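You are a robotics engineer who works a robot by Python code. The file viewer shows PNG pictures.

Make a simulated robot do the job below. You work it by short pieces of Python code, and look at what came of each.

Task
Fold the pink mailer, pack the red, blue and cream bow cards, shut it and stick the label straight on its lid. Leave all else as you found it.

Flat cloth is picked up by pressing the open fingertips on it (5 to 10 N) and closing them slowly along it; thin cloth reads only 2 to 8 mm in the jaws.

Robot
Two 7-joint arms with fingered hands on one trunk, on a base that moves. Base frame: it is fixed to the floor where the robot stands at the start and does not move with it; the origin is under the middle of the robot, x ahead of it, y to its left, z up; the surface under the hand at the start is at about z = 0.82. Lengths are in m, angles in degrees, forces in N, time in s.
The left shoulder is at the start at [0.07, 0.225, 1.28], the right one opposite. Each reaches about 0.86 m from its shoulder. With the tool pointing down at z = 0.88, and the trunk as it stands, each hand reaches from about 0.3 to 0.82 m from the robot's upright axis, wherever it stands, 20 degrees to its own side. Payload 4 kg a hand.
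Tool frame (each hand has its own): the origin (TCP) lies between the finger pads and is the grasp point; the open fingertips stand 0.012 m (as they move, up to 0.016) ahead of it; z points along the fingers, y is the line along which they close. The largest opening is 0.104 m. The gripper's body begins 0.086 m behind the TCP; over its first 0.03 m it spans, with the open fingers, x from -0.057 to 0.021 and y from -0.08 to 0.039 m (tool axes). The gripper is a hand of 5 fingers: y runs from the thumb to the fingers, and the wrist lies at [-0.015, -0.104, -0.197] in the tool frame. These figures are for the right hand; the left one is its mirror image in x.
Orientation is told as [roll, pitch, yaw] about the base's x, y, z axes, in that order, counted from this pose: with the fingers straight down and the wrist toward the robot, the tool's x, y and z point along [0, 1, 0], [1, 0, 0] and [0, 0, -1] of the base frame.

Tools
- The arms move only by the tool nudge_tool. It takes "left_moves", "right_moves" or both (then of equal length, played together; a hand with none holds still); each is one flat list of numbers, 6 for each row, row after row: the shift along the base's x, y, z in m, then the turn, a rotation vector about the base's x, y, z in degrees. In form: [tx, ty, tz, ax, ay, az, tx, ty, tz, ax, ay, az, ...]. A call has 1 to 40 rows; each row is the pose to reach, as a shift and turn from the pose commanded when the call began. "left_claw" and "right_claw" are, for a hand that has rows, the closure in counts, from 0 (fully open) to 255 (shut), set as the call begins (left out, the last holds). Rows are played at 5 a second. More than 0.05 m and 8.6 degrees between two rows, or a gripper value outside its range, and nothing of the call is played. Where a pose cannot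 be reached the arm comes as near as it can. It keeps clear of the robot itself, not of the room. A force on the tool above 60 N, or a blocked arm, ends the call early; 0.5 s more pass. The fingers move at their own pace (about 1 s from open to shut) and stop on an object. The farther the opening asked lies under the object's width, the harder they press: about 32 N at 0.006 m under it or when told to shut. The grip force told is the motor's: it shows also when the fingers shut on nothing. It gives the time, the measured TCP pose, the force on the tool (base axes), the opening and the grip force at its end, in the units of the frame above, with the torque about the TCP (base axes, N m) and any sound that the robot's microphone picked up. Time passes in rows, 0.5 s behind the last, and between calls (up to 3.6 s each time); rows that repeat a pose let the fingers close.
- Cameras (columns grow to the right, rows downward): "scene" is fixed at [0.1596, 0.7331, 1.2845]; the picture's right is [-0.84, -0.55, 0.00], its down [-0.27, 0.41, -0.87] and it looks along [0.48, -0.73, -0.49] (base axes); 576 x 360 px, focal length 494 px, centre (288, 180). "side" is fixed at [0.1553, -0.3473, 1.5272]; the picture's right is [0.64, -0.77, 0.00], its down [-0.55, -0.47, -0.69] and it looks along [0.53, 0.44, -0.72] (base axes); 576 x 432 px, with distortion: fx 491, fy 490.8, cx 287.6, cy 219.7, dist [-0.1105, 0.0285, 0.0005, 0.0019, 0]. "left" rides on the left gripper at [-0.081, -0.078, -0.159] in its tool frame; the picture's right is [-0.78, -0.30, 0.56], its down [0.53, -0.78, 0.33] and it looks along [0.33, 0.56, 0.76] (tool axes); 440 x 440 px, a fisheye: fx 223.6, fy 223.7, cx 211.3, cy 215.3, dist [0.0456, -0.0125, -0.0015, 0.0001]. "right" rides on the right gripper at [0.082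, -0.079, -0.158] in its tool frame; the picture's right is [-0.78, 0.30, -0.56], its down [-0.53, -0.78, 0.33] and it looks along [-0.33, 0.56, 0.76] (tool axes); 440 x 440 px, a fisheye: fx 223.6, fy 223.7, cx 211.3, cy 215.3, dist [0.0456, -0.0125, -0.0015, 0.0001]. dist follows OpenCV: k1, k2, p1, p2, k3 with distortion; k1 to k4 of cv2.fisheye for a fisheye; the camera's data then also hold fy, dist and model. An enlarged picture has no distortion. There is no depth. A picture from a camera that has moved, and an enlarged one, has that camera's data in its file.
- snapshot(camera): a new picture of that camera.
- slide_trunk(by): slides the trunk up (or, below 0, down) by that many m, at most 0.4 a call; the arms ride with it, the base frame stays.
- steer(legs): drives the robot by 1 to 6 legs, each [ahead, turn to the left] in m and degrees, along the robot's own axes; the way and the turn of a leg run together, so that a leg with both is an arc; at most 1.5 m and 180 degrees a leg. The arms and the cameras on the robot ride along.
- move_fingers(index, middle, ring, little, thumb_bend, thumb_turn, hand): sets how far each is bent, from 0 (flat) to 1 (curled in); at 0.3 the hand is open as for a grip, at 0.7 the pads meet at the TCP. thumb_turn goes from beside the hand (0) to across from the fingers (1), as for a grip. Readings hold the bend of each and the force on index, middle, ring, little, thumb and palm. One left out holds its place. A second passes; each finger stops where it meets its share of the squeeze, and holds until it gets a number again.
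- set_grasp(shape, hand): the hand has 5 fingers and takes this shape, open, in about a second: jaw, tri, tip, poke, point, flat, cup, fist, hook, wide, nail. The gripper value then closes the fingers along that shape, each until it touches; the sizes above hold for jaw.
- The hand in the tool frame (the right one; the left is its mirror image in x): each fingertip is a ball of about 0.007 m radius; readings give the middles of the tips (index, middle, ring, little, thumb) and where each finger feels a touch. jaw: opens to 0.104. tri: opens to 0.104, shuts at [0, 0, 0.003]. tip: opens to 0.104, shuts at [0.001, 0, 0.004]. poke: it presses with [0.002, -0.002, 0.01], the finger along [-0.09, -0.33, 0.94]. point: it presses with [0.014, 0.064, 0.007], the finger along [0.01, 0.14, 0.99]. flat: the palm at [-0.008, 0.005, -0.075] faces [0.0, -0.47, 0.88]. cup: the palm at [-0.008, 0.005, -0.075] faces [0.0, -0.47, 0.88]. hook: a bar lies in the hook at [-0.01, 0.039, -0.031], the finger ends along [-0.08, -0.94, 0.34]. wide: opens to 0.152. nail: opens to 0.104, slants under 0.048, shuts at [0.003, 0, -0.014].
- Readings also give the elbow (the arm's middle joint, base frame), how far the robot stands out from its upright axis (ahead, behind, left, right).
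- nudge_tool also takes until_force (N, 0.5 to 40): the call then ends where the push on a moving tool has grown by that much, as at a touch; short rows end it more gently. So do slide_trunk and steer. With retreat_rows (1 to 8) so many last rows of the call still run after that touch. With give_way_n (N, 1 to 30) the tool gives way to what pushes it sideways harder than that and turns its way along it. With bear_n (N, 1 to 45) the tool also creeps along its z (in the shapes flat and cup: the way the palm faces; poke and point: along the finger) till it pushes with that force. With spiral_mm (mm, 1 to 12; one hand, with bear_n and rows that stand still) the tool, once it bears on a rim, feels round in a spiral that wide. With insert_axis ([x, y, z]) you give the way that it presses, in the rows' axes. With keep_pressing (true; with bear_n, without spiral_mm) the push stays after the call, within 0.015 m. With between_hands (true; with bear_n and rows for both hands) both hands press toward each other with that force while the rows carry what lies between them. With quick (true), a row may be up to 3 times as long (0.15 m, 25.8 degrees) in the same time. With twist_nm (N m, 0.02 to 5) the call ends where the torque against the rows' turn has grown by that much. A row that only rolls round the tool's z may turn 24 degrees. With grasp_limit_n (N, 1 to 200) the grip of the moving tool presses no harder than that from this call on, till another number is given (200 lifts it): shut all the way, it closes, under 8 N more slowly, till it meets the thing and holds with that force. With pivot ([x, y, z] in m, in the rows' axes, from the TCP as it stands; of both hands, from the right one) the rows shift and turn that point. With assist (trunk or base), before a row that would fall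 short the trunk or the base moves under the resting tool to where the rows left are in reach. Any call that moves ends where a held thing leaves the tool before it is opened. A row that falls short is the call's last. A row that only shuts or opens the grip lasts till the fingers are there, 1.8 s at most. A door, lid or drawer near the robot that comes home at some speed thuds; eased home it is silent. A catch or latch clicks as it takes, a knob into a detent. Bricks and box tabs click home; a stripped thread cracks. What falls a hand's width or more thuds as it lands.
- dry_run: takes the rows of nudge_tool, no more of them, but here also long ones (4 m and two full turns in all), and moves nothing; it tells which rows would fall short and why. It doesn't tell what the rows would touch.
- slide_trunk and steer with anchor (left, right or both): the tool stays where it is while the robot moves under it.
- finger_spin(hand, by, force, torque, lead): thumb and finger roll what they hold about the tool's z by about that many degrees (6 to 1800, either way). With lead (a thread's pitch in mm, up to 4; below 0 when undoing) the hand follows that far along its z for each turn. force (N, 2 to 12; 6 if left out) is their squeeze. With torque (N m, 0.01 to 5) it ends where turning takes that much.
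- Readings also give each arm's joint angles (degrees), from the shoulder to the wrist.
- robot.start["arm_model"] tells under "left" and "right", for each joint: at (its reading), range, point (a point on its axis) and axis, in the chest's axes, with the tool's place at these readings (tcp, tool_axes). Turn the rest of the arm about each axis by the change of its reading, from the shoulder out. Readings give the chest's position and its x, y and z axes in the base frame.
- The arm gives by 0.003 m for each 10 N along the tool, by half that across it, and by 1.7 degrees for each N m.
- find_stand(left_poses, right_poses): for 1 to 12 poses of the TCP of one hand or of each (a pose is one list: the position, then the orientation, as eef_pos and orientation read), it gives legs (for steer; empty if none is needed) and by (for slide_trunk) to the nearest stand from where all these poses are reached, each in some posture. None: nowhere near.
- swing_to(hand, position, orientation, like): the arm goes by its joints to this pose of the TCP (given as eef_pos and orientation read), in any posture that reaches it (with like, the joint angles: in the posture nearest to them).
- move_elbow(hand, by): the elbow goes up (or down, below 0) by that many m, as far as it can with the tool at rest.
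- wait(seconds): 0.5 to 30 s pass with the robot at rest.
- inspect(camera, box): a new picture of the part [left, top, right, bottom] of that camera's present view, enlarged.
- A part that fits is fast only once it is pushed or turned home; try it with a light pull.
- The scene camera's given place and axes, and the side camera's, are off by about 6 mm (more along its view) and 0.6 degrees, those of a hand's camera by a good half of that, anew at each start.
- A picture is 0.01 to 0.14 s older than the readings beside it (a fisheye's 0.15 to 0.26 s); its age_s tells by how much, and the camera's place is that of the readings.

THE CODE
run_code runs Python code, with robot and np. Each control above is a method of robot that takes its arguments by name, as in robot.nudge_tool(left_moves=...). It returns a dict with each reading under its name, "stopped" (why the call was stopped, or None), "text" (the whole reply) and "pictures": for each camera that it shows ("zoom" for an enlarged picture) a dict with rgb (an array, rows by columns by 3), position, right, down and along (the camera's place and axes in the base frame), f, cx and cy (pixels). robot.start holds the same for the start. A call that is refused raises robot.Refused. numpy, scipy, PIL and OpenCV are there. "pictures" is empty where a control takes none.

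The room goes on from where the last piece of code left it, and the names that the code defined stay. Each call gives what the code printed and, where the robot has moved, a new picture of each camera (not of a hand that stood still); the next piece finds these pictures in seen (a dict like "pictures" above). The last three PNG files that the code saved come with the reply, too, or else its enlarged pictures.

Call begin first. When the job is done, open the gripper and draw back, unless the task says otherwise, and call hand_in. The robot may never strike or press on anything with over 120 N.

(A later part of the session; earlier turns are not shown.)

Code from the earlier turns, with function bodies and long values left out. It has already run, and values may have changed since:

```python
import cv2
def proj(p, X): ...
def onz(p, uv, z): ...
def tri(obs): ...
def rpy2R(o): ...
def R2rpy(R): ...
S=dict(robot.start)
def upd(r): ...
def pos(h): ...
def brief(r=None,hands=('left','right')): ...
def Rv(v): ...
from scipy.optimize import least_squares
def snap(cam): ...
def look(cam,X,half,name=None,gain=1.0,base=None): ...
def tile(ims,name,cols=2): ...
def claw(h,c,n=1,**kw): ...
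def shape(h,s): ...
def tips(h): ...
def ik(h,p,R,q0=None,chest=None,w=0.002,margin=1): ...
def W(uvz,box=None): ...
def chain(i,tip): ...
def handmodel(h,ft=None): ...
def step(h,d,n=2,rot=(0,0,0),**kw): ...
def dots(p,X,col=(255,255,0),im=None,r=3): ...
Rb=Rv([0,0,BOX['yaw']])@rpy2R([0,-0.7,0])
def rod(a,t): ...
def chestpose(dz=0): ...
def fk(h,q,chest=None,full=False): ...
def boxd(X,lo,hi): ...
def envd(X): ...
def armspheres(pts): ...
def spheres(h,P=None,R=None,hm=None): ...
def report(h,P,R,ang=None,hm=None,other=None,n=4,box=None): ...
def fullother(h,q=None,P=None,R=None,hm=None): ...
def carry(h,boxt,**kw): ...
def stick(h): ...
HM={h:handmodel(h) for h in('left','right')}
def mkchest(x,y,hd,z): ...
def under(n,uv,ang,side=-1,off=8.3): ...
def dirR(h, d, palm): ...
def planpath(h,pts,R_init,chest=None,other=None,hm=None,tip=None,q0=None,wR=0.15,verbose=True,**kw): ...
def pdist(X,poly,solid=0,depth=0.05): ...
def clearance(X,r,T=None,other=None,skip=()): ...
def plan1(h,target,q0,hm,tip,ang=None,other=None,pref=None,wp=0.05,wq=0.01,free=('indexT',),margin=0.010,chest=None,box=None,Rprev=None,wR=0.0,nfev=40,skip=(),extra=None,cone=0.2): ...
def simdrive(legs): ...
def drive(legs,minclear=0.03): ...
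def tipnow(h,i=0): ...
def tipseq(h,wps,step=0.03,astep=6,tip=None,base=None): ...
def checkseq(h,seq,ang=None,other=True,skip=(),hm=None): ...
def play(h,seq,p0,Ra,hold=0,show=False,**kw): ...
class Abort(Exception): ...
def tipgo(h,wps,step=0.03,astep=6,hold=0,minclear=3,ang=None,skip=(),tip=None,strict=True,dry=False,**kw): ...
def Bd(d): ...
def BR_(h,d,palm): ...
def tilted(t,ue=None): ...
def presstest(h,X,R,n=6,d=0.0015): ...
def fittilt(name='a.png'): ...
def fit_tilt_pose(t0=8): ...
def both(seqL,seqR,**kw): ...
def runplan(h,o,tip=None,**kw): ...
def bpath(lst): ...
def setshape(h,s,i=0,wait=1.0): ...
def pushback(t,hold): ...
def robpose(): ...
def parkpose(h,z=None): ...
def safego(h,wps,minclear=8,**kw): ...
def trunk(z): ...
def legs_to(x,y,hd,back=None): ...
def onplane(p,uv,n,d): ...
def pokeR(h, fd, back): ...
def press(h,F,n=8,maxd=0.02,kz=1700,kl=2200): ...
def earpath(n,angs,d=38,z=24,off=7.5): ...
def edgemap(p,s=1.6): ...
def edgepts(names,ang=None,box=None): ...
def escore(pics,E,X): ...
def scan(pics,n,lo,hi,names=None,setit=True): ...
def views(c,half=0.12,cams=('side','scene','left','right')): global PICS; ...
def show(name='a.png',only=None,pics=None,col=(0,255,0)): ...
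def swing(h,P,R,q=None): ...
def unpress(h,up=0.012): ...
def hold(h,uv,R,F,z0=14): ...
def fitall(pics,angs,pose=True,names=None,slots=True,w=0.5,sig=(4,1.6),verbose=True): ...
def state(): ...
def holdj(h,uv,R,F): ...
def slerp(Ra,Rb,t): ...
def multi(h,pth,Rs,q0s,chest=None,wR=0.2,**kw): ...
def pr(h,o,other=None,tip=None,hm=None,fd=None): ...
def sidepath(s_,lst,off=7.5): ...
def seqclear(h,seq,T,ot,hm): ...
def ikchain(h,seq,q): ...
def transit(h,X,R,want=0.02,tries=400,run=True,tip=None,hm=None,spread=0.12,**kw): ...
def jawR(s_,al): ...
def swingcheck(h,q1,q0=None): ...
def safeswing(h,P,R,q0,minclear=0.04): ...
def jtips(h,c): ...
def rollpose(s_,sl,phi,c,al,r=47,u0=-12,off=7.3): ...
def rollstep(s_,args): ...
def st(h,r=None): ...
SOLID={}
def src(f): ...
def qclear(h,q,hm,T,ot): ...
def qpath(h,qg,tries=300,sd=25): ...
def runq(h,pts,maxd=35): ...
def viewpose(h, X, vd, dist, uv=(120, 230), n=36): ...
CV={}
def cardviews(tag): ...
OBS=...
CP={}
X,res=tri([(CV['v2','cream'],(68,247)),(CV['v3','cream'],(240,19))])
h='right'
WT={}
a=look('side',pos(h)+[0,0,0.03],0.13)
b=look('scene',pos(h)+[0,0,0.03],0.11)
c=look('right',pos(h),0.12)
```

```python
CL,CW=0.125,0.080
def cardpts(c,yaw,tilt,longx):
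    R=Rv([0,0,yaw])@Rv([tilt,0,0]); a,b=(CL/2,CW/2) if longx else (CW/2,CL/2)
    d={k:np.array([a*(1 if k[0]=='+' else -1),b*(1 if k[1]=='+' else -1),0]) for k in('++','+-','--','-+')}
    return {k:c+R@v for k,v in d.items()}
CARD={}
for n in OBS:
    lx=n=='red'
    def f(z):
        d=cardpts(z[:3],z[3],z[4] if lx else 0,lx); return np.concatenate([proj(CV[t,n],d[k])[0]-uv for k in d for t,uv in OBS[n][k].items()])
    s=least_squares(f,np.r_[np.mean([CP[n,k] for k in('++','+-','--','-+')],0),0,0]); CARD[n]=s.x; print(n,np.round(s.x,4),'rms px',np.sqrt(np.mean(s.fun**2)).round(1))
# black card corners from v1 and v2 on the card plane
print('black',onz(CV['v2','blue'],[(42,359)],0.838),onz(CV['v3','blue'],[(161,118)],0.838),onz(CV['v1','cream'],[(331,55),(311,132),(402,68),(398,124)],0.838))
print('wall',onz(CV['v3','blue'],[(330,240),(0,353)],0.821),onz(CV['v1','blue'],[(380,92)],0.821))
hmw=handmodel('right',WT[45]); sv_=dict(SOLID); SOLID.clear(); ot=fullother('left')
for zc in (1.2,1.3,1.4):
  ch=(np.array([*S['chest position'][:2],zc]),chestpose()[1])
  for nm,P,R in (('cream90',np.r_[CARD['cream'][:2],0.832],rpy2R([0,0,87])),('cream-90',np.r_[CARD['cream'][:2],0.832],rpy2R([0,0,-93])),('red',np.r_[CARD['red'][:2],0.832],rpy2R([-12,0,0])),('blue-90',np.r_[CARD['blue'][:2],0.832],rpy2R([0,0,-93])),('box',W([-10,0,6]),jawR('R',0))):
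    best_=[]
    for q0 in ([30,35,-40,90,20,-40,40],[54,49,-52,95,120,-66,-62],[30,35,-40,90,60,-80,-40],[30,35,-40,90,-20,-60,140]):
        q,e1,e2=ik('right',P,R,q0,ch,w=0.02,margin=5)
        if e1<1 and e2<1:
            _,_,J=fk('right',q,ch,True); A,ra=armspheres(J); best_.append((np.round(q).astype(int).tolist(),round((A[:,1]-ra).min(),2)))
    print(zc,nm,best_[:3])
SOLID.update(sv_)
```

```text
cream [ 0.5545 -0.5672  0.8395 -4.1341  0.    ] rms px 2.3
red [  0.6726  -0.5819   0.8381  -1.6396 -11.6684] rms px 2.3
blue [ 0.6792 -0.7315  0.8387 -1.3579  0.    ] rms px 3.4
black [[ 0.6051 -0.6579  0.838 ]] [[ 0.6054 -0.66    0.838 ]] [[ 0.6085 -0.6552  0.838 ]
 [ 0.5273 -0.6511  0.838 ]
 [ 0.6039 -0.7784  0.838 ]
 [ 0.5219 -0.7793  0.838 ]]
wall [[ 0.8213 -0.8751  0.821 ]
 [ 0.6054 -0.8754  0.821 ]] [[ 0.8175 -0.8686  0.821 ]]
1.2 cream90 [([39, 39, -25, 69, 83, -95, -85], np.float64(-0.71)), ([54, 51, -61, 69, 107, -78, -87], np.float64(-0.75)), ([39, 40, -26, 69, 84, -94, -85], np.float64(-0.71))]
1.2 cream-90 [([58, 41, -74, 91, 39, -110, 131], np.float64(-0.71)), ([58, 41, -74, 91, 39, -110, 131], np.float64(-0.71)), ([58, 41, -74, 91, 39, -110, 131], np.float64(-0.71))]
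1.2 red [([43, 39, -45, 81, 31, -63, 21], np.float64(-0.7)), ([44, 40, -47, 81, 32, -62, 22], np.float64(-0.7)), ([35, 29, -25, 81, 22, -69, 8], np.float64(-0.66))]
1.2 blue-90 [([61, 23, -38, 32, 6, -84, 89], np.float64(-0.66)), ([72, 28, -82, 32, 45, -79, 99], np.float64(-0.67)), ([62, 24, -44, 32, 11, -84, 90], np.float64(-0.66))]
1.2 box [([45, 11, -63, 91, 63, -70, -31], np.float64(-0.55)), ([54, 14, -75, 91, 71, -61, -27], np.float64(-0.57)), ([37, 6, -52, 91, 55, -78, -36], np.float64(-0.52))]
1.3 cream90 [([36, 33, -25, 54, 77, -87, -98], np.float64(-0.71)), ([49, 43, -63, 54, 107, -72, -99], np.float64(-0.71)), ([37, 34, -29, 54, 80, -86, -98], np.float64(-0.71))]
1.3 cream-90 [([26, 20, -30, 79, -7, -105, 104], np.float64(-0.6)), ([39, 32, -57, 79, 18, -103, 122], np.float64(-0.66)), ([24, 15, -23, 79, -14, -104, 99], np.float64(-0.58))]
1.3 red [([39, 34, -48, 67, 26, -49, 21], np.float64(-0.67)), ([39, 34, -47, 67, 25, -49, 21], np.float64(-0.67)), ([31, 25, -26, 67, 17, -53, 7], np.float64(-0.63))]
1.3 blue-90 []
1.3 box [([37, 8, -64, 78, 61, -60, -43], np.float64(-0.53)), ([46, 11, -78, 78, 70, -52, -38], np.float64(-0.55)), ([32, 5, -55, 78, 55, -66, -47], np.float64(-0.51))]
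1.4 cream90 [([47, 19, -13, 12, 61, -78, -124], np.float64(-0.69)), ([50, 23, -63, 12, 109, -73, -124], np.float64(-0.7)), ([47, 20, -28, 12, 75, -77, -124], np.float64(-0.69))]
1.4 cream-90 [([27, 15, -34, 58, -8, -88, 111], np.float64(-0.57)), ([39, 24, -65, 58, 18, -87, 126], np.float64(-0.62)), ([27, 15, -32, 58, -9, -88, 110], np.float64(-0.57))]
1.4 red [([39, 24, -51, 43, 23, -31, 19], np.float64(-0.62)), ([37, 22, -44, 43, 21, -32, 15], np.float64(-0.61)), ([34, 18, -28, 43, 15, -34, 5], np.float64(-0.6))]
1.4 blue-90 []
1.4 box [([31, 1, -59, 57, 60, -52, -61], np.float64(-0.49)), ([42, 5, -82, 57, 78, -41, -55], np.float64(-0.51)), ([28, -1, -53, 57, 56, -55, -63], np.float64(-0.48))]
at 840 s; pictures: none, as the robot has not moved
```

```python
h='right'
trunk(1.20)
claw(h,22,4); HM[h]=handmodel(h)
def cardgrasp(n,flip=False,dz=0):
    z=CARD[n]; Rc=Rv([0,0,z[3]])@Rv([z[4] if n=='red' else 0,0,0])
    R=Rc@rpy2R([0,0,0 if n=='red' else (-90 if flip else 90)])
    return z[:3]+R@[0.006,0,0.0065-dz],R
P,R=cardgrasp('cream'); print(P,R2rpy(R))
transit(h,P+[0,0,0.06],R)
tipgo(h,[(P+[0,0,0.028],R)],minclear=None,step=0.01)
def cardover(p,n,col=(255,0,0)):
    z=CARD[n]; d=cardpts(z[:3],z[3],z[4] if n=='red' else 0,n=='red'); im=np.clip(np.asarray(p['rgb'])*1.4,0,255).astype(np.uint8).copy()
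    ks=['++','+-','--','-+','++']; Q=np.concatenate([np.linspace(d[a],d[b],8) for a,b in zip(ks[:-1],ks[1:])])
    cv2.polylines(im,[np.round(proj(p,Q)*16).astype(np.int32)],False,col,1,cv2.LINE_AA,4); return dots(p,tips('right'),im=im)
def cardlook(n,cams=('right','scene')):
    ps=[look(c,CARD[n][:3]+[0,0,0.01],0.11 if c=='right' else 0.09) for c in cams]; tile([cardover(p,n) for p in ps],'a.png'); return ps
ps=cardlook('cream')
```

```text
chest [0.0587, -0.1953, 1.2014] None
[ 0.5485 -0.5667  0.833 ] [ 0.      0.     85.8659]
right tip [  56.7 -344.3   83.5] F [0.0, 0.7, 0.4] ff [0.0, 0.0, 0.1, 0.0, 0.1, 0.1] q [ 42  45 -27  76  90 -97 -77]
right tip [  57.5 -345.3   44.9] F [-0.2, 0.0, -0.2] ff [0.0, 0.1, 0.0, 0.1, 0.0, 0.0] q [ 40  44 -28  74  88 -94 -80]
at 847 s; pictures: scene, right, left, side, a.png
```

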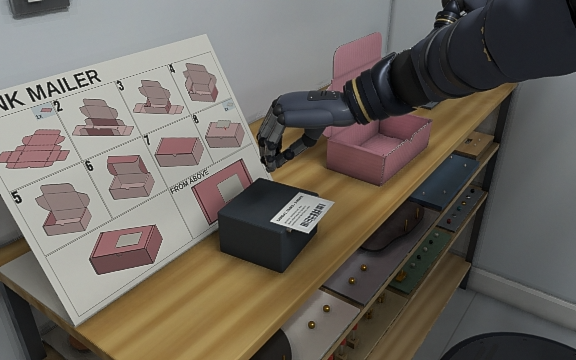

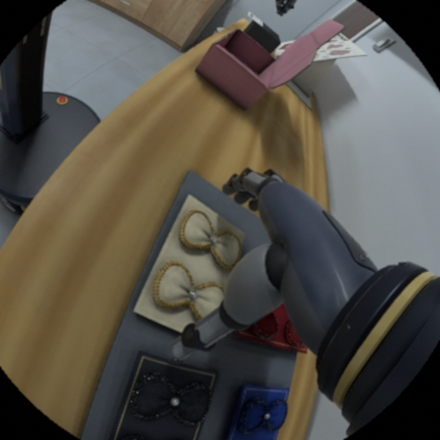

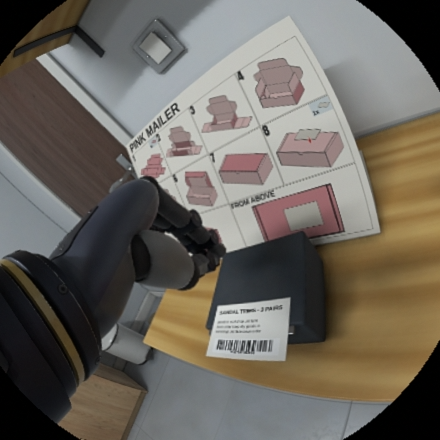

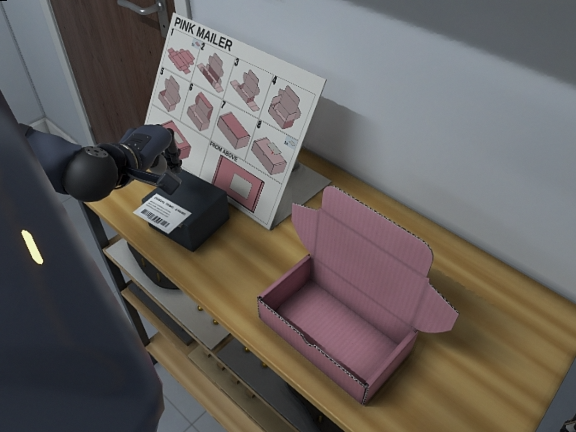

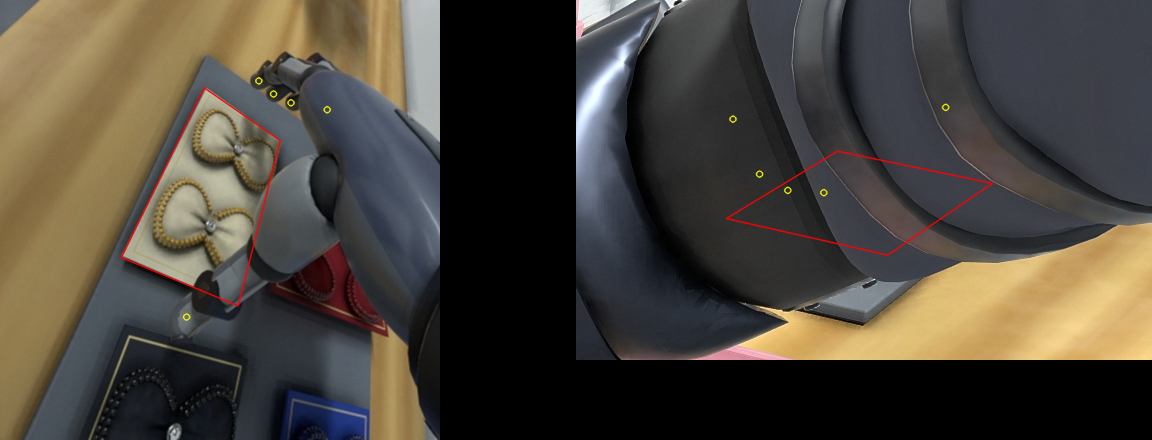

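```python
claw(h,29,3); print(S[h+'_opening'],np.round(tips(h),4))
P=P+[0,0.0015,0]
r=tipgo(h,[(P,R)],minclear=None,step=0.004,until_force=3); print(r['stopped'],pos(h),np.round(tips(h),4),S[h+'_finger forces'])
ps=cardlook('cream',('right',))
```

```text
0.1348 [[ 0.5484 -0.4943  0.8652]
 [ 0.5655 -0.4932  0.8644]
 [ 0.5812 -0.4938  0.8676]
 [ 0.5978 -0.4992  0.8879]
 [ 0.5431 -0.6411  0.8656]]
right tip [  57.4 -349.5   19.4] F [-0.4, 0.2, 0.4] ff [0.1, 0.0, 0.0, 0.0, 0.1, 0.1] q [ 38  43 -28  72  87 -92 -83]
None [ 0.549  -0.5666  0.8345] [[ 0.5484 -0.4941  0.8414]
 [ 0.5655 -0.493   0.8406]
 [ 0.5812 -0.4936  0.8438]
 [ 0.5978 -0.499   0.8641]
 [ 0.5431 -0.6409  0.8418]] [0.1, 0.0, 0.0, 0.0, 0.1, 0.1]
at 850 s; pictures: scene, right, side, a.png
```

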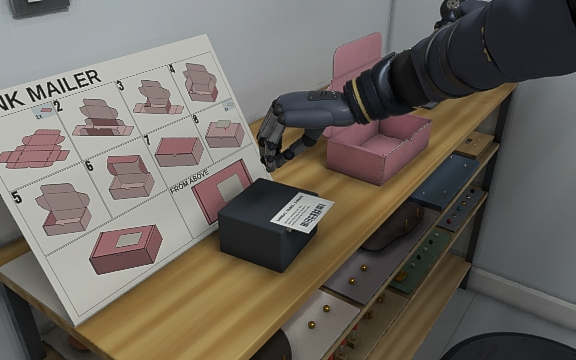

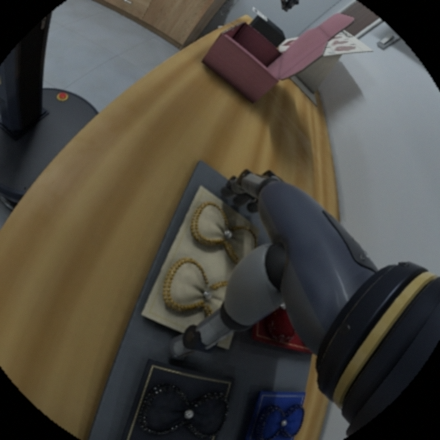

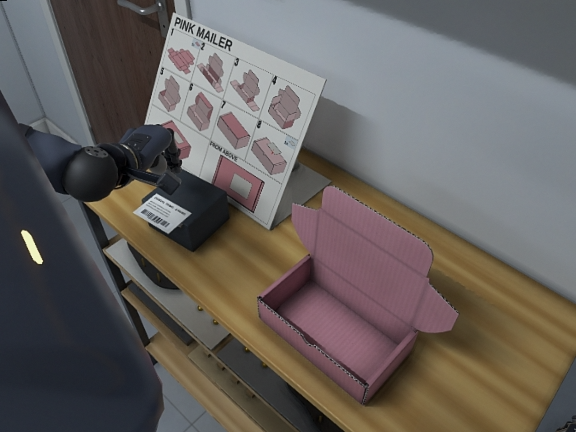

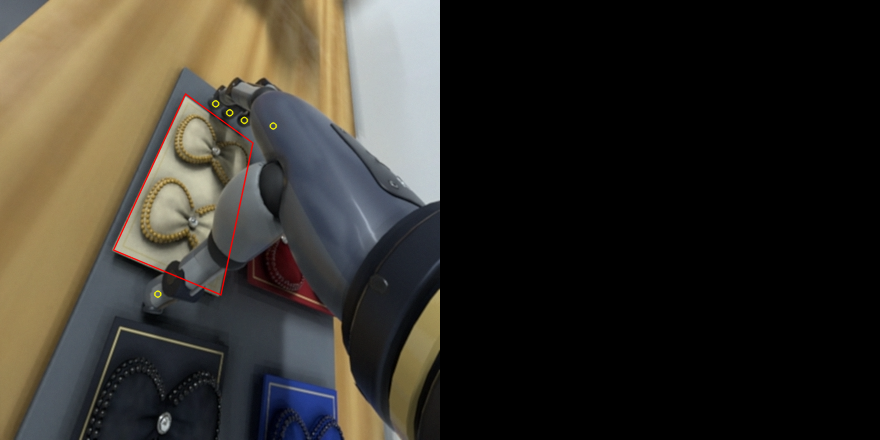

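```python
r=step(h,[0,0,-0.003],2); print(pos(h),S[h+'_wrist_force'])
r=claw(h,90,6,grasp_limit_n=7); print(S[h+'_opening'],S[h+'_finger forces'],S.get(h+'_mean force'),np.round(tips(h),4)); brief(r,())
ps=cardlook('cream',('right',))
```

```text
[ 0.5486 -0.5659  0.8304] [-0.3, 0.4, 0.2]
0.1119 [11.7, 4.6, 2.1, 1.4, 16.5, 0.1] [0.26, 1.33, 6.02] [[ 0.5475 -0.4974  0.837 ]
 [ 0.5639 -0.4984  0.8338]
 [ 0.5814 -0.5008  0.8378]
 [ 0.5941 -0.5177  0.8504]
 [ 0.5424 -0.6322  0.8369]]
t=852.3 stopped=None
   > right joints allow a turn about the tool's z of: [210.0, -100.0]
at 852 s; pictures: scene, right, side, a.png
```

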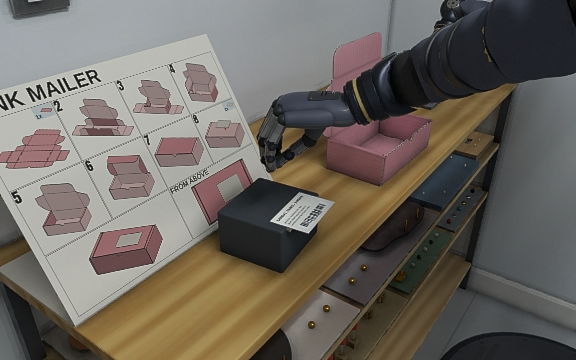

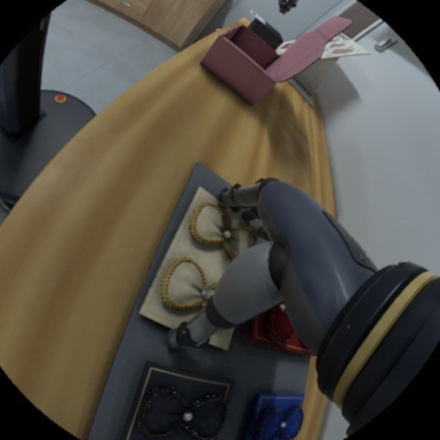

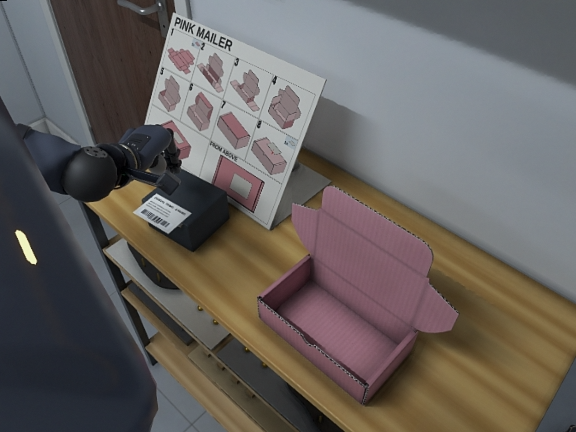

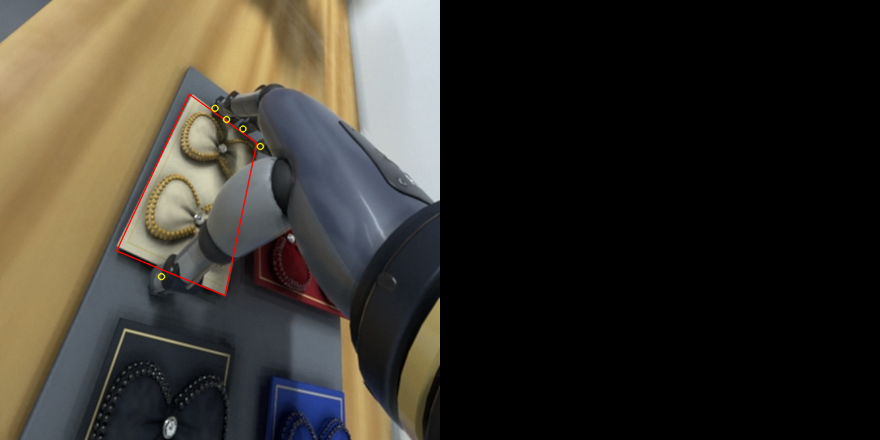

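```python
r=tipgo(h,[(pos(h)+[0,0,0.025],R)],minclear=None,step=0.004,hold=2); print(S[h+'_opening'],S[h+'_finger forces'],S.get(h+'_mean force'),np.round(tips(h),4)); brief(r,())
ps=cardlook('cream',('right',))
```

```text
right tip [  57.9 -361.9   29.9] F [0.7, 0.7, -0.4] ff [7.3, 2.7, 0.1, 0.1, 9.9, 0.1] q [ 39  44 -28  75  87 -93 -80]
0.1085 [7.3, 2.7, 0.1, 0.1, 9.9, 0.1] [-0.18, -0.32, 0.04] [[ 0.5482 -0.5065  0.8519]
 [ 0.5654 -0.5036  0.8524]
 [ 0.581  -0.5032  0.8579]
 [ 0.5959 -0.5153  0.8721]
 [ 0.5453 -0.629   0.8586]]
t=854.2 stopped=None
   > right joints allow a turn about the tool's z of: [160.0, -110.0]
at 854 s; pictures: scene, right, side, a.png
```

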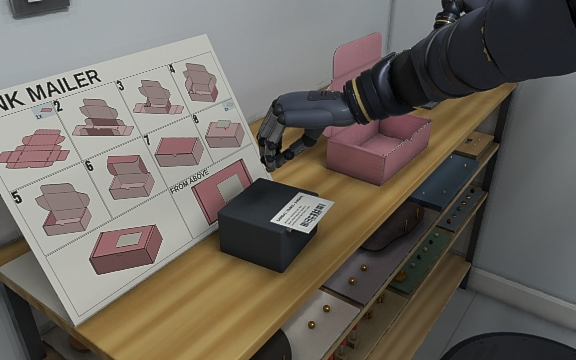

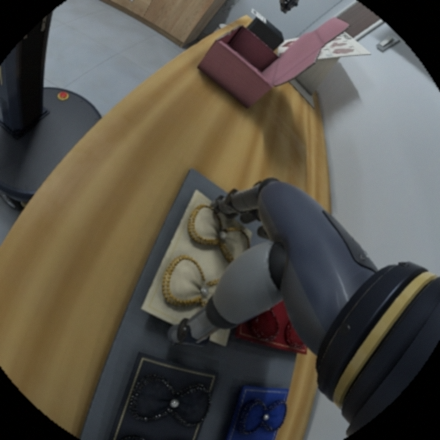

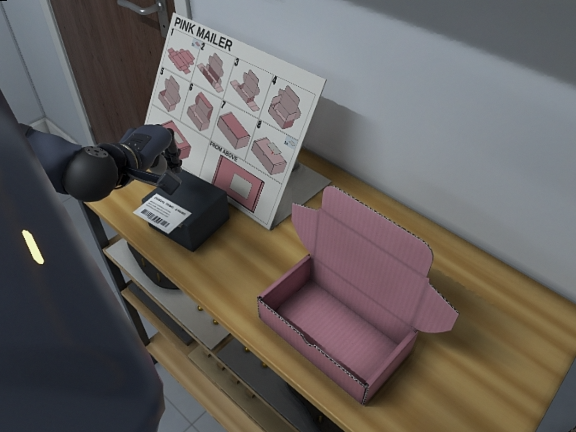

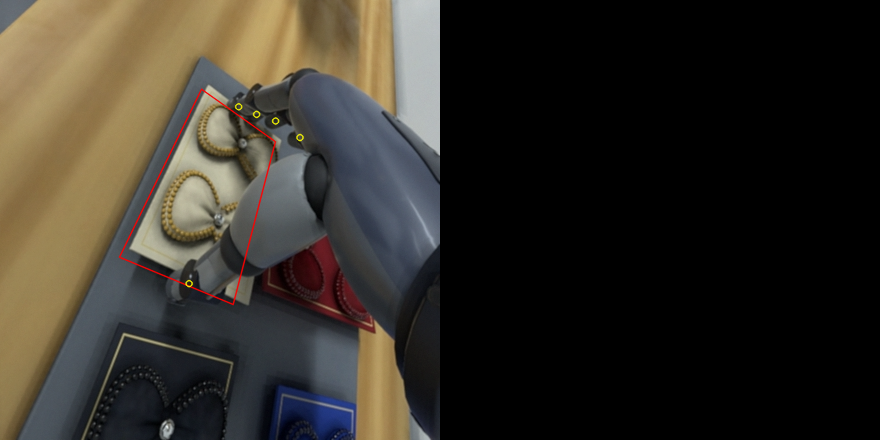

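```python
b=snap('right'); a1=look('right',tips(h)[0],0.04,base=b,gain=1.4); a2=look('right',tips(h)[4],0.04,base=b,gain=1.4); a3=look('right',pos(h),0.085,base=b,gain=1.4)
tile([a1,a2,a3],'a.png'); print(S[h+'_touch'] if h+'_touch' in S else None); print(S['text'])
```

```text
[[0.0059, 0.0511, -0.0013], [-0.0095, 0.0642, 0.0099], None, None, [0.0001, -0.059, -0.0007]]
t: 854.2
left_eef_pos: [0.5203, 0.2216, 0.9688]
left_orientation: [0.0, -24.7, 24.8]
left_wrist_force: [0.7, 1.0, -0.3]
left_mean force: [0.08, -0.11, -0.01]
left_torque: [-0.02, -0.01, 0.01]
left_opening: 0.0001
left_grasp_force: 15.0
left_shape: jaw
left_bend: [0.71, 0.71, 0.71, 0.71, 0.72, 1.0]
left_finger forces: [0.1, 0.0, 0.0, 0.0, 0.0, 0.0]
left_fingertips: [[-0.0062, 0.0006, 0.0028], [0.0112, 0.0022, 0.0035], [0.0266, 0.0043, 0.0002], [0.0428, 0.0063, -0.0119], [0.0018, -0.004, 0.0013]]
left_joint angles: [42.3, 104.1, -72.5, 139.2, 3.4, -62.5, 107.6]
left_elbow: [0.1511, 0.3493, 1.2492]
right_eef_pos: [0.5498, -0.5649, 0.8564]
right_orientation: [-0.5, 0.9, 86.0]
right_wrist_force: [0.7, 0.7, -0.4]
right_mean force: [-0.18, -0.32, 0.04]
right_torque: [0.0, 0.0, -0.02]
right_opening: 0.1085
right_grasp_force: 7.5
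right_shape: wide
right_bend: [0.3, 0.28, 0.27, 0.36, 0.38, 0.97]
right_finger forces: [7.3, 2.7, 0.1, 0.1, 9.9, 0.1]
right_fingertips: [[0.0057, 0.0582, 0.0035], [-0.0113, 0.0623, 0.0031], [-0.0268, 0.0637, -0.0023], [-0.0427, 0.0524, -0.0162], [0.0, -0.0643, -0.0012]]
right_touch: [[0.0059, 0.0511, -0.0013], [-0.0095, 0.0642, 0.0099], -, -, [0.0001, -0.059, -0.0007]]
right_joint angles: [39.2, 43.7, -28.0, 75.0, 87.0, -92.9, -80.0]
right_elbow: [0.2475, -0.6648, 1.0188]
right joints allow a turn about the tool's z of: [160.0, -110.0]
trunk travel left (down, up): [-0.695, 0.245]
robot x, y, heading: [0.058, -0.194, -6.4]
stands out: [0.591, 0.27, 0.62, 0.523]
chest position: [0.0582, -0.1951, 1.199]
chest axes: [[0.994, -0.1097, -0.0002], [0.1097, 0.994, 0.0001], [0.0002, -0.0001, 1.0]]
at 854 s; pictures: a.png
```

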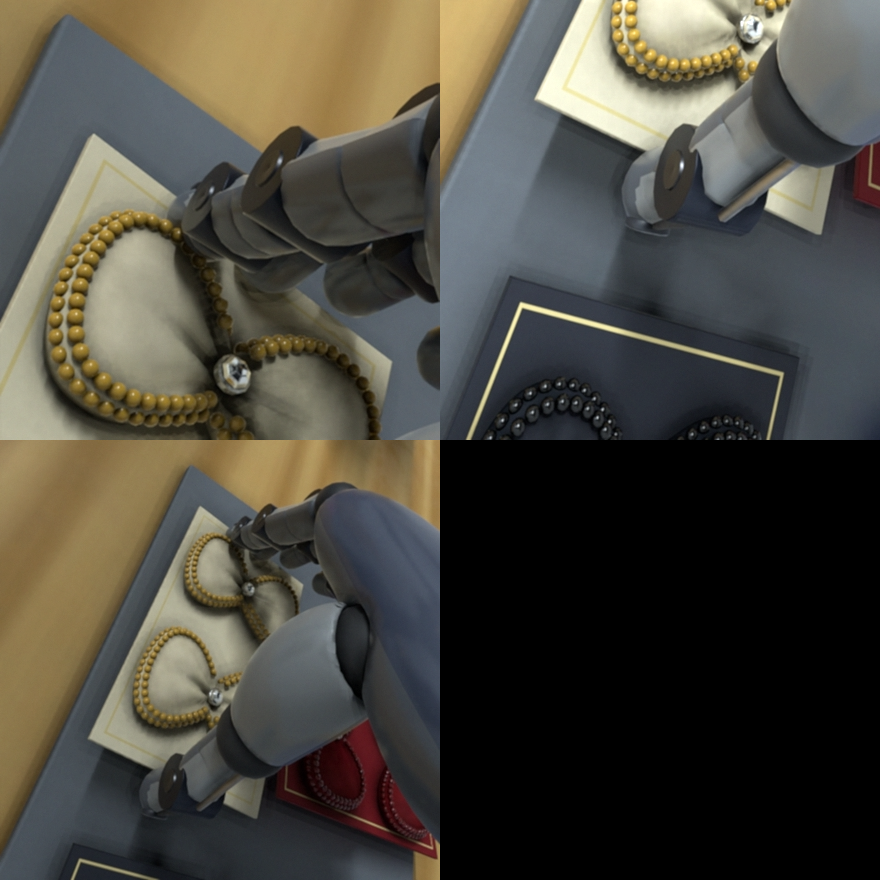

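```python
r=tipgo(h,[(pos(h)+[-0.02,0.0,0.06],R)],minclear=None,step=0.012,hold=1); print(S[h+'_opening'],S[h+'_finger forces'],S[h+'_touch'])
assert S[h+'_finger forces'][4]>5
Rb=jawR('R',0)
r=tipgo(h,[(W([-25,-250,100]),Rb),(W([-20,-100,100]),Rb),(W([-12,-3,100]),Rb)],minclear=4,step=0.025); print(S[h+'_opening'],S[h+'_finger forces'],S[h+'_touch'])
views([0,0,70],0.14,('side','right')); show('a.png',only=['base','F','B','SR','SL','IR','IL','lid'])
```

```text
t=855.3 stopped=stopped in row 4 (right hand): the held thing left the tool; the commanded pose is now the measured one
 right p=[0.5424, -0.5648, 0.8764] o=[0.0, 0.4, 85.3] F=[-0.2, 0.1, 0.0] open=0.1027 ff=[0.0, 0.0, 0.1, 0.0, 0.0, 0.0]
   > right joints allow a turn about the tool's z of: [190.0, -110.0]
   > stopped in row 4 (right hand): the held thing left the tool; the commanded pose is now the measured one
right tip [  50.8 -364.6   50.3] F [-0.2, 0.1, 0.0] ff [0.0, 0.0, 0.1, 0.0, 0.0, 0.0] q [ 39  45 -27  78  88 -94 -77]
Traceback (most recent call last):
  File "code133", line 1, in <module>
    r=tipgo(h,[(pos(h)+[-0.02,0.0,0.06],R)],minclear=None,step=0.012,hold=1); print(S[h+'_opening'],S[h+'_finger forces'],S[h+'_touch'])
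  File "code33", line 40, in tipgo
    if strict and bad(r) and not(kw.get('until_force') and r['stopped'] and 'as much as was asked' in r['stopped']): raise Abort(r['stopped'] or 'reach')
                                                                                                                     ^^^^^^^^^^^^^^^^^^^^^^^^^^^^^^^^^^^^
Abort: stopped in row 4 (right hand): the held thing left the tool; the commanded pose is now the measured one
at 855 s; pictures: scene, right, side
```

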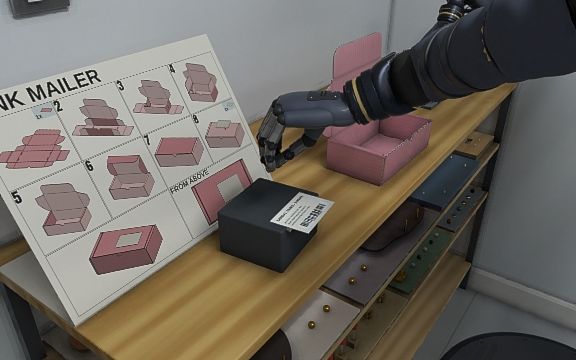

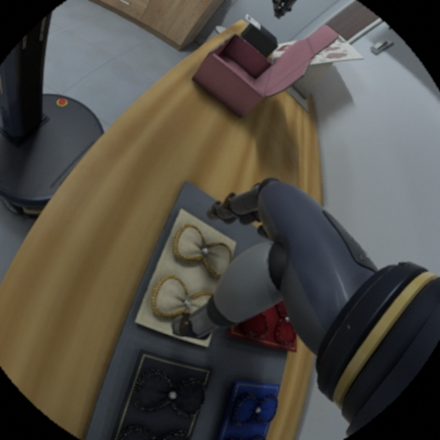

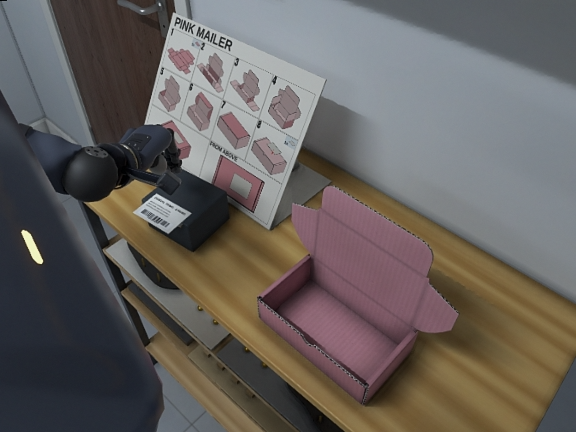

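```python
claw(h,29,3)
ps=cardlook('cream',('right',))
b=snap('right'); CV['v4','cream']=look('right',CARD['cream'][:3],0.085,base=b); 
transit(h,pos(h)+[-0.01,-0.06,0.05],rpy2R([0,-15,75]))
CV['v5','cream']=look('right',CARD['cream'][:3],0.085)
tile([cardover(CV['v4','cream'],'cream'),cardover(CV['v5','cream'],'cream')],'a.png')
```

```text
right tip [  54.7 -413.3  130.8] F [-0.3, -0.2, 0.5] ff [0.0, 0.0, 0.1, 0.1, 0.0, 0.0] q [ 35  51 -14  71 103 -96 -79]
at 859 s; pictures: scene, right, side, a.png
```

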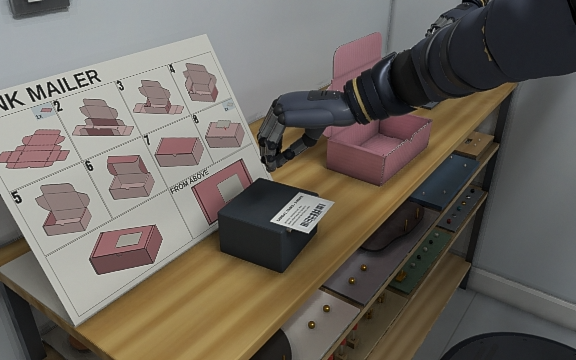

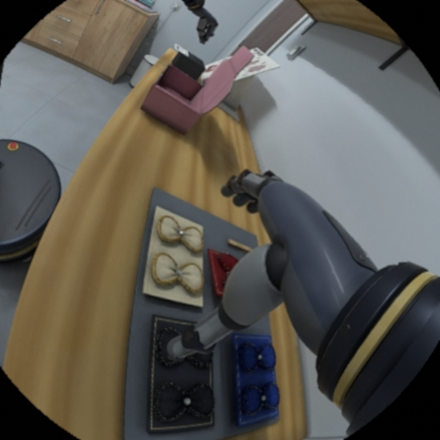

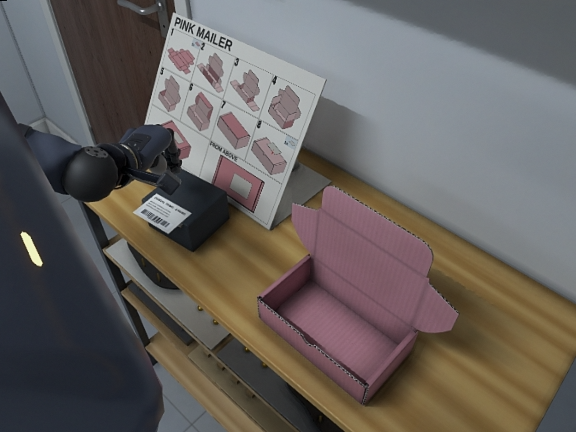

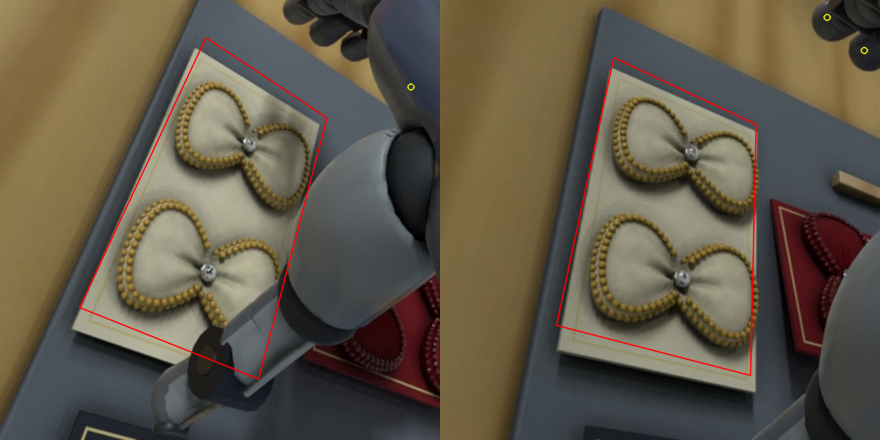

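```python
def fitcard(n,obs,z0=None):
    lx=n=='red'; z0=CARD[n].copy() if z0 is None else z0
    def f(z):
        d=cardpts(np.r_[z[:2],z0[2]],z[2],z0[4] if lx else 0,lx); return np.concatenate([proj(p,d[k])[0]-uv for p,k,uv in obs])
    s=least_squares(f,[z0[0],z0[1],z0[3]]); CARD[n]=np.r_[s.x[:2],z0[2],s.x[2],z0[4]]; print(n,np.round(CARD[n],4),np.round(s.fun,1))
p4,p5=CV['v4','cream'],CV['v5','cream']
for k,a,b in (('-+',(196,48),(172,68)),('++',(318,123),(315,129)),('--',(72,327),(118,349))): print(k,tri([(p4,a),(p5,b)]))
CARD['cream'][2]=0.838
fitcard('cream',[(p4,'-+',(196,48)),(p4,'++',(318,123)),(p4,'--',(72,327)),(p5,'-+',(172,68)),(p5,'++',(315,129)),(p5,'--',(118,349)),(p5,'+-',(316,387))])
print(onz(p5,[(118,349),(316,387),(145,427),(172,68),(315,129)],0.838),onz(p4,[(79,412),(72,327)],0.838))
```

```text
-+ (array([ 0.5153, -0.5147,  0.8466]), array([0.0009, 0.0009]))
++ (array([ 0.5919, -0.5167,  0.8454]), array([0.0016, 0.0016]))
-- (array([ 0.5121, -0.6332,  0.8369]), array([0.0009, 0.0009]))
cream [ 0.555  -0.5724  0.838  -2.4797  0.    ] [ 1.7 -0.7  3.7  0.7  3.8  1.8 -4.4  0.4 -2.8  2.1 -0.3 -2.1 -3.   1.1]
[[ 0.5125 -0.6338  0.838 ]
 [ 0.5937 -0.636   0.838 ]
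 [ 0.5249 -0.6566  0.838 ]
 [ 0.5198 -0.507   0.838 ]
 [ 0.5995 -0.5096  0.838 ]] [[ 0.5237 -0.6555  0.838 ]
 [ 0.5108 -0.6329  0.838 ]]
at 859 s; pictures: none, as the robot has not moved
```

```python
CARD['cream'][:2]=[0.556,-0.5718]
P,R=cardgrasp('cream'); print(P)
transit(h,P+[0,0,0.04],R)
tipgo(h,[(P+[0,0,0.014],R)],minclear=None,step=0.01); print(np.round(tips(h),4))
r=tipgo(h,[(P+[0,0,-0.003],R)],minclear=None,step=0.003,until_force=2.5); print(r['stopped'],pos(h),np.round(tips(h),4),S[h+'_finger forces'])
claw(h,36,3); print(np.round(tips(h),4),S[h+'_finger forces'],S[h+'_opening'])
r=tipgo(h,[(P+[0,0,-0.011],R)],minclear=None,step=0.0015,until_force=2.5); print(r['stopped'],pos(h),np.round(tips(h),4),S[h+'_finger forces'],S[h+'_touch'])
ps=cardlook('cream',('right',))
```

```text
[ 0.55   -0.5715  0.8315]
right tip [  58.4 -353.5   57.4] F [0.2, 0.4, -0.4] ff [0.0, 0.0, 0.0, 0.0, 0.0, 0.0] q [ 42  43 -28  73  88 -96 -82]
right tip [  55.8 -352.6   29.7] F [-0.2, 0.2, 0.2] ff [0.1, 0.0, 0.0, 0.0, 0.0, 0.0] q [ 39  43 -28  72  87 -94 -84]
[[ 0.5466 -0.4971  0.8517]
 [ 0.5646 -0.4979  0.8497]
 [ 0.5805 -0.4972  0.854 ]
 [ 0.5962 -0.5019  0.874 ]
 [ 0.5455 -0.6455  0.8512]]
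right tip [  56.6 -353.4   14. ] F [0.1, -1.3, 1.1] ff [0.0, 0.8, 0.0, 0.1, 0.0, 0.1] q [ 39  42 -28  70  86 -93 -86]
None [ 0.5505 -0.5716  0.8286] [[ 0.5474 -0.4979  0.836 ]
 [ 0.5654 -0.4986  0.8341]
 [ 0.5812 -0.4979  0.8385]
 [ 0.5969 -0.5025  0.8587]
 [ 0.5471 -0.6451  0.8353]] [0.0, 0.8, 0.0, 0.1, 0.0, 0.1]
[[ 0.5469 -0.5008  0.834 ]
 [ 0.5642 -0.4998  0.835 ]
 [ 0.5791 -0.5026  0.835 ]
 [ 0.5956 -0.508   0.8545]
 [ 0.5465 -0.6407  0.8333]] [1.2, 1.2, 0.7, 0.1, 3.2, 0.0] 0.1306
t=864.9 stopped=stopped in row 3 (right hand): the force on the tool changed by as much as was asked; the commanded pose now lies on the row's line, as far along as the tool got
 right p=[0.5488, -0.5705, 0.8308] o=[-0.3, -0.2, 87.5] F=[1.0, -0.4, 2.9] open=0.1273 ff=[0.4, 2.1, 0.5, 0.0, 1.1, 0.0]
   > right joints allow a turn about the tool's z of: [220.0, -100.0]
   > stopped in row 3 (right hand): the force on the tool changed by as much as was asked; the commanded pose now lies on the row's line, as far along as the tool got
right tip [  55.7 -355.4   14.4] F [1.0, -0.4, 2.9] ff [0.4, 2.1, 0.5, 0.0, 1.1, 0.0] q [ 39  42 -28  70  86 -93 -86]
stopped in row 3 (right hand): the force on the tool changed by as much as was asked; the commanded pose now lies on the row's line, as far along as the tool got [ 0.5488 -0.5705  0.8308] [[ 0.5464 -0.4998  0.8364]
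 [ 0.563  -0.4989  0.8353]
 [ 0.5797 -0.503   0.8379]
 [ 0.594  -0.5105  0.8556]
 [ 0.5455 -0.6395  0.8344]] [0.4, 2.1, 0.5, 0.0, 1.1, 0.0] [[0.0056, 0.0639, -0.0076], [-0.0079, 0.0754, 0.0033], [-0.0283, 0.0631, -0.0057], None, [-0.0002, -0.064, -0.004]]
at 865 s; pictures: scene, right, side, a.png
```

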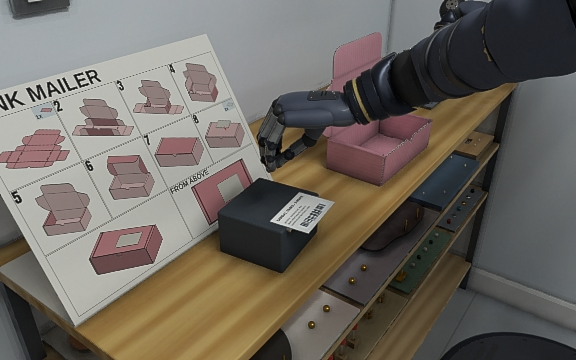

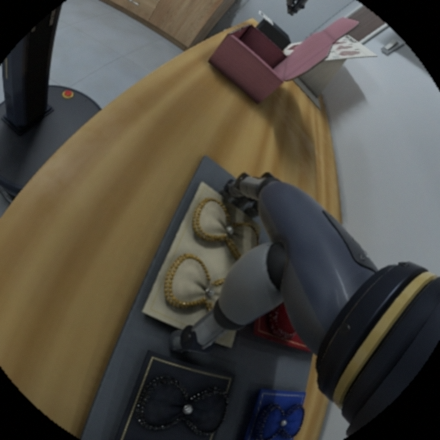

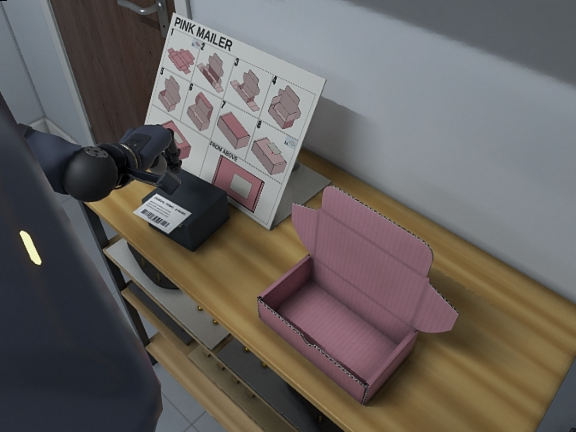

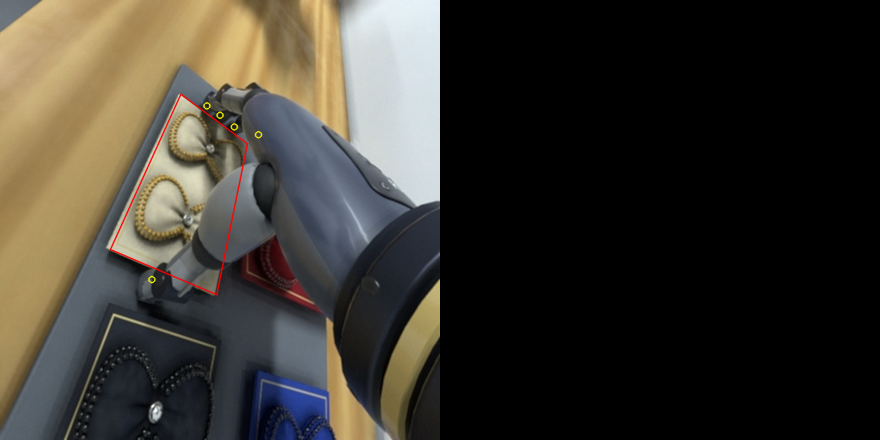

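```python
r=claw(h,52,5,grasp_limit_n=6); print(S[h+'_opening'],S[h+'_finger forces'],S.get(h+'_mean force'),np.round(tips(h),4),S[h+'_touch'])
r=tipgo(h,[(pos(h)+[0,0,0.012],R)],minclear=None,step=0.003,hold=3); print(S[h+'_opening'],S[h+'_finger forces'],S.get(h+'_mean force'),S[h+'_fingertips'],S[h+'_touch'])
r=upd(robot.wait(seconds=3)); print(S[h+'_opening'],S[h+'_finger forces'],S.get(h+'_mean force'),S[h+'_fingertips'],S[h+'_touch'])
ps=cardlook('cream',('right',))
```

```text
0.1248 [2.5, 2.3, 0.8, 0.1, 4.5, 0.0] [-0.31, 0.01, 3.07] [[ 0.5466 -0.5012  0.8368]
 [ 0.5642 -0.5001  0.8354]
 [ 0.5792 -0.503   0.8374]
 [ 0.5951 -0.5092  0.8564]
 [ 0.5476 -0.6389  0.8356]] [[0.0057, 0.0628, -0.0066], [-0.008, 0.0756, 0.004], [-0.027, 0.0629, -0.0049], None, [-0.0004, -0.0626, -0.0039]]
right tip [  55.2 -358.5   24.1] F [-0.7, 0.2, 0.4] ff [2.6, 0.5, 1.5, 0.1, 4.8, 0.0] q [ 40  42 -28  71  86 -94 -84]
0.124 [2.6, 0.5, 1.5, 0.1, 4.8, 0.0] [-0.09, 0.06, 0.11] [[0.006, 0.0689, -0.0042], [-0.0111, 0.0688, -0.0021], [-0.0266, 0.0674, -0.0046], [-0.0432, 0.0607, -0.0228], [-0.0008, -0.0686, -0.0034]] [[0.0058, 0.0644, -0.0049], [-0.0106, 0.0628, -0.0039], [-0.0269, 0.063, -0.0042], None, [-0.0001, -0.0619, -0.0061]]
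0.1253 [3.6, 0.4, 1.9, 0.0, 5.9, 0.0] [-0.15, -0.12, -0.34] [[0.006, 0.0689, -0.0042], [-0.011, 0.0688, -0.0026], [-0.0266, 0.0674, -0.0046], [-0.0432, 0.0607, -0.0228], [-0.0008, -0.0686, -0.0034]] [[0.0057, 0.0631, -0.0048], [-0.0118, 0.0636, -0.004], [-0.0263, 0.0623, -0.0047], None, [0.0001, -0.0613, -0.0063]]
at 871 s; pictures: scene, right, side, a.png
```

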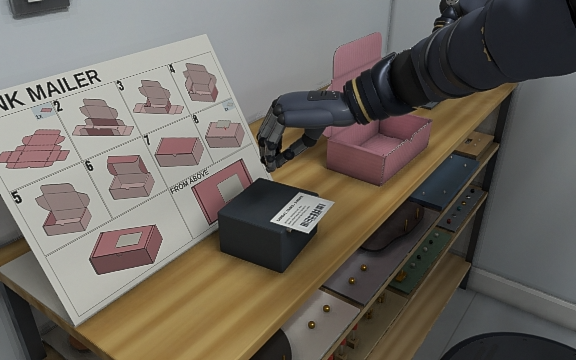

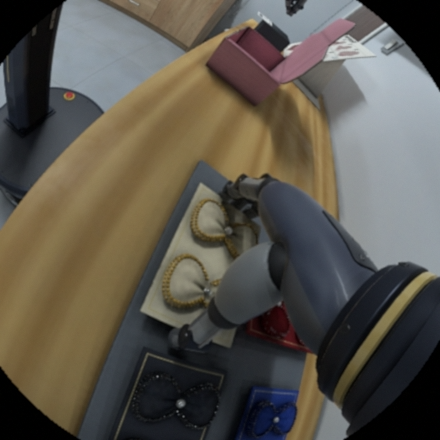

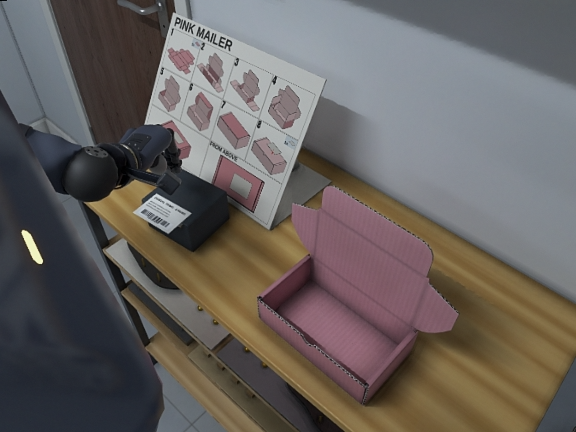

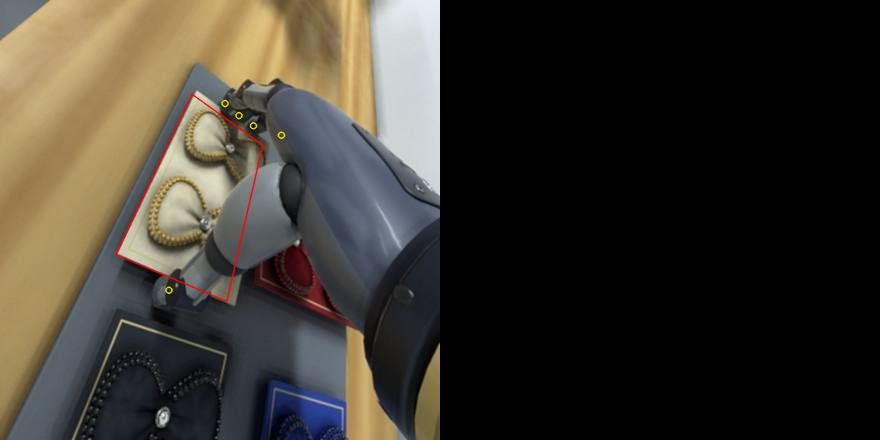

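```python
def gs(): print('  open',S['right_opening'],S['right_finger forces'],'touch z',[None if t is None else t[2] for t in (S.get('right_touch') or [])])
r=tipgo(h,[(pos(h)+[-0.003,0.0,0.02],R),(pos(h)+[-0.03,0.13,0.02],R)],minclear=None,step=0.015,hold=1); gs()
Rb=jawR('R',0)
r=tipgo(h,[(W([-20,-215,85]),Rb),(W([-20,-100,88]),Rb),(W([-12,-1,88]),Rb)],minclear=4,step=0.02,hold=1); gs()
views([0,0,70],0.14,('side','right')); show('a.png',only=['base','F','B','SR','SL','IR','IL','lid'])
```

```text
right tip [  19.5 -230.1   42.5] F [-0.1, -1.0, -0.6] ff [2.7, 0.6, 2.1, 0.0, 5.1, 0.0] q [ 34  38 -30  94  82 -89 -62]
  open 0.1241 [2.7, 0.6, 2.1, 0.0, 5.1, 0.0] touch z [-0.005, -0.0032, -0.0047, None, -0.0062]
right tip [-17.5  68.2  91.8] F [0.1, -0.3, 0.0] ff [2.1, 0.5, 1.8, 0.1, 4.6, 0.0] q [ 45   6 -51  98  60 -85 -27]
  open 0.1233 [2.1, 0.5, 1.8, 0.1, 4.6, 0.0] touch z [-0.0041, -0.0031, -0.0045, None, -0.0058]
at 877 s; pictures: scene, right, side, a.png
```

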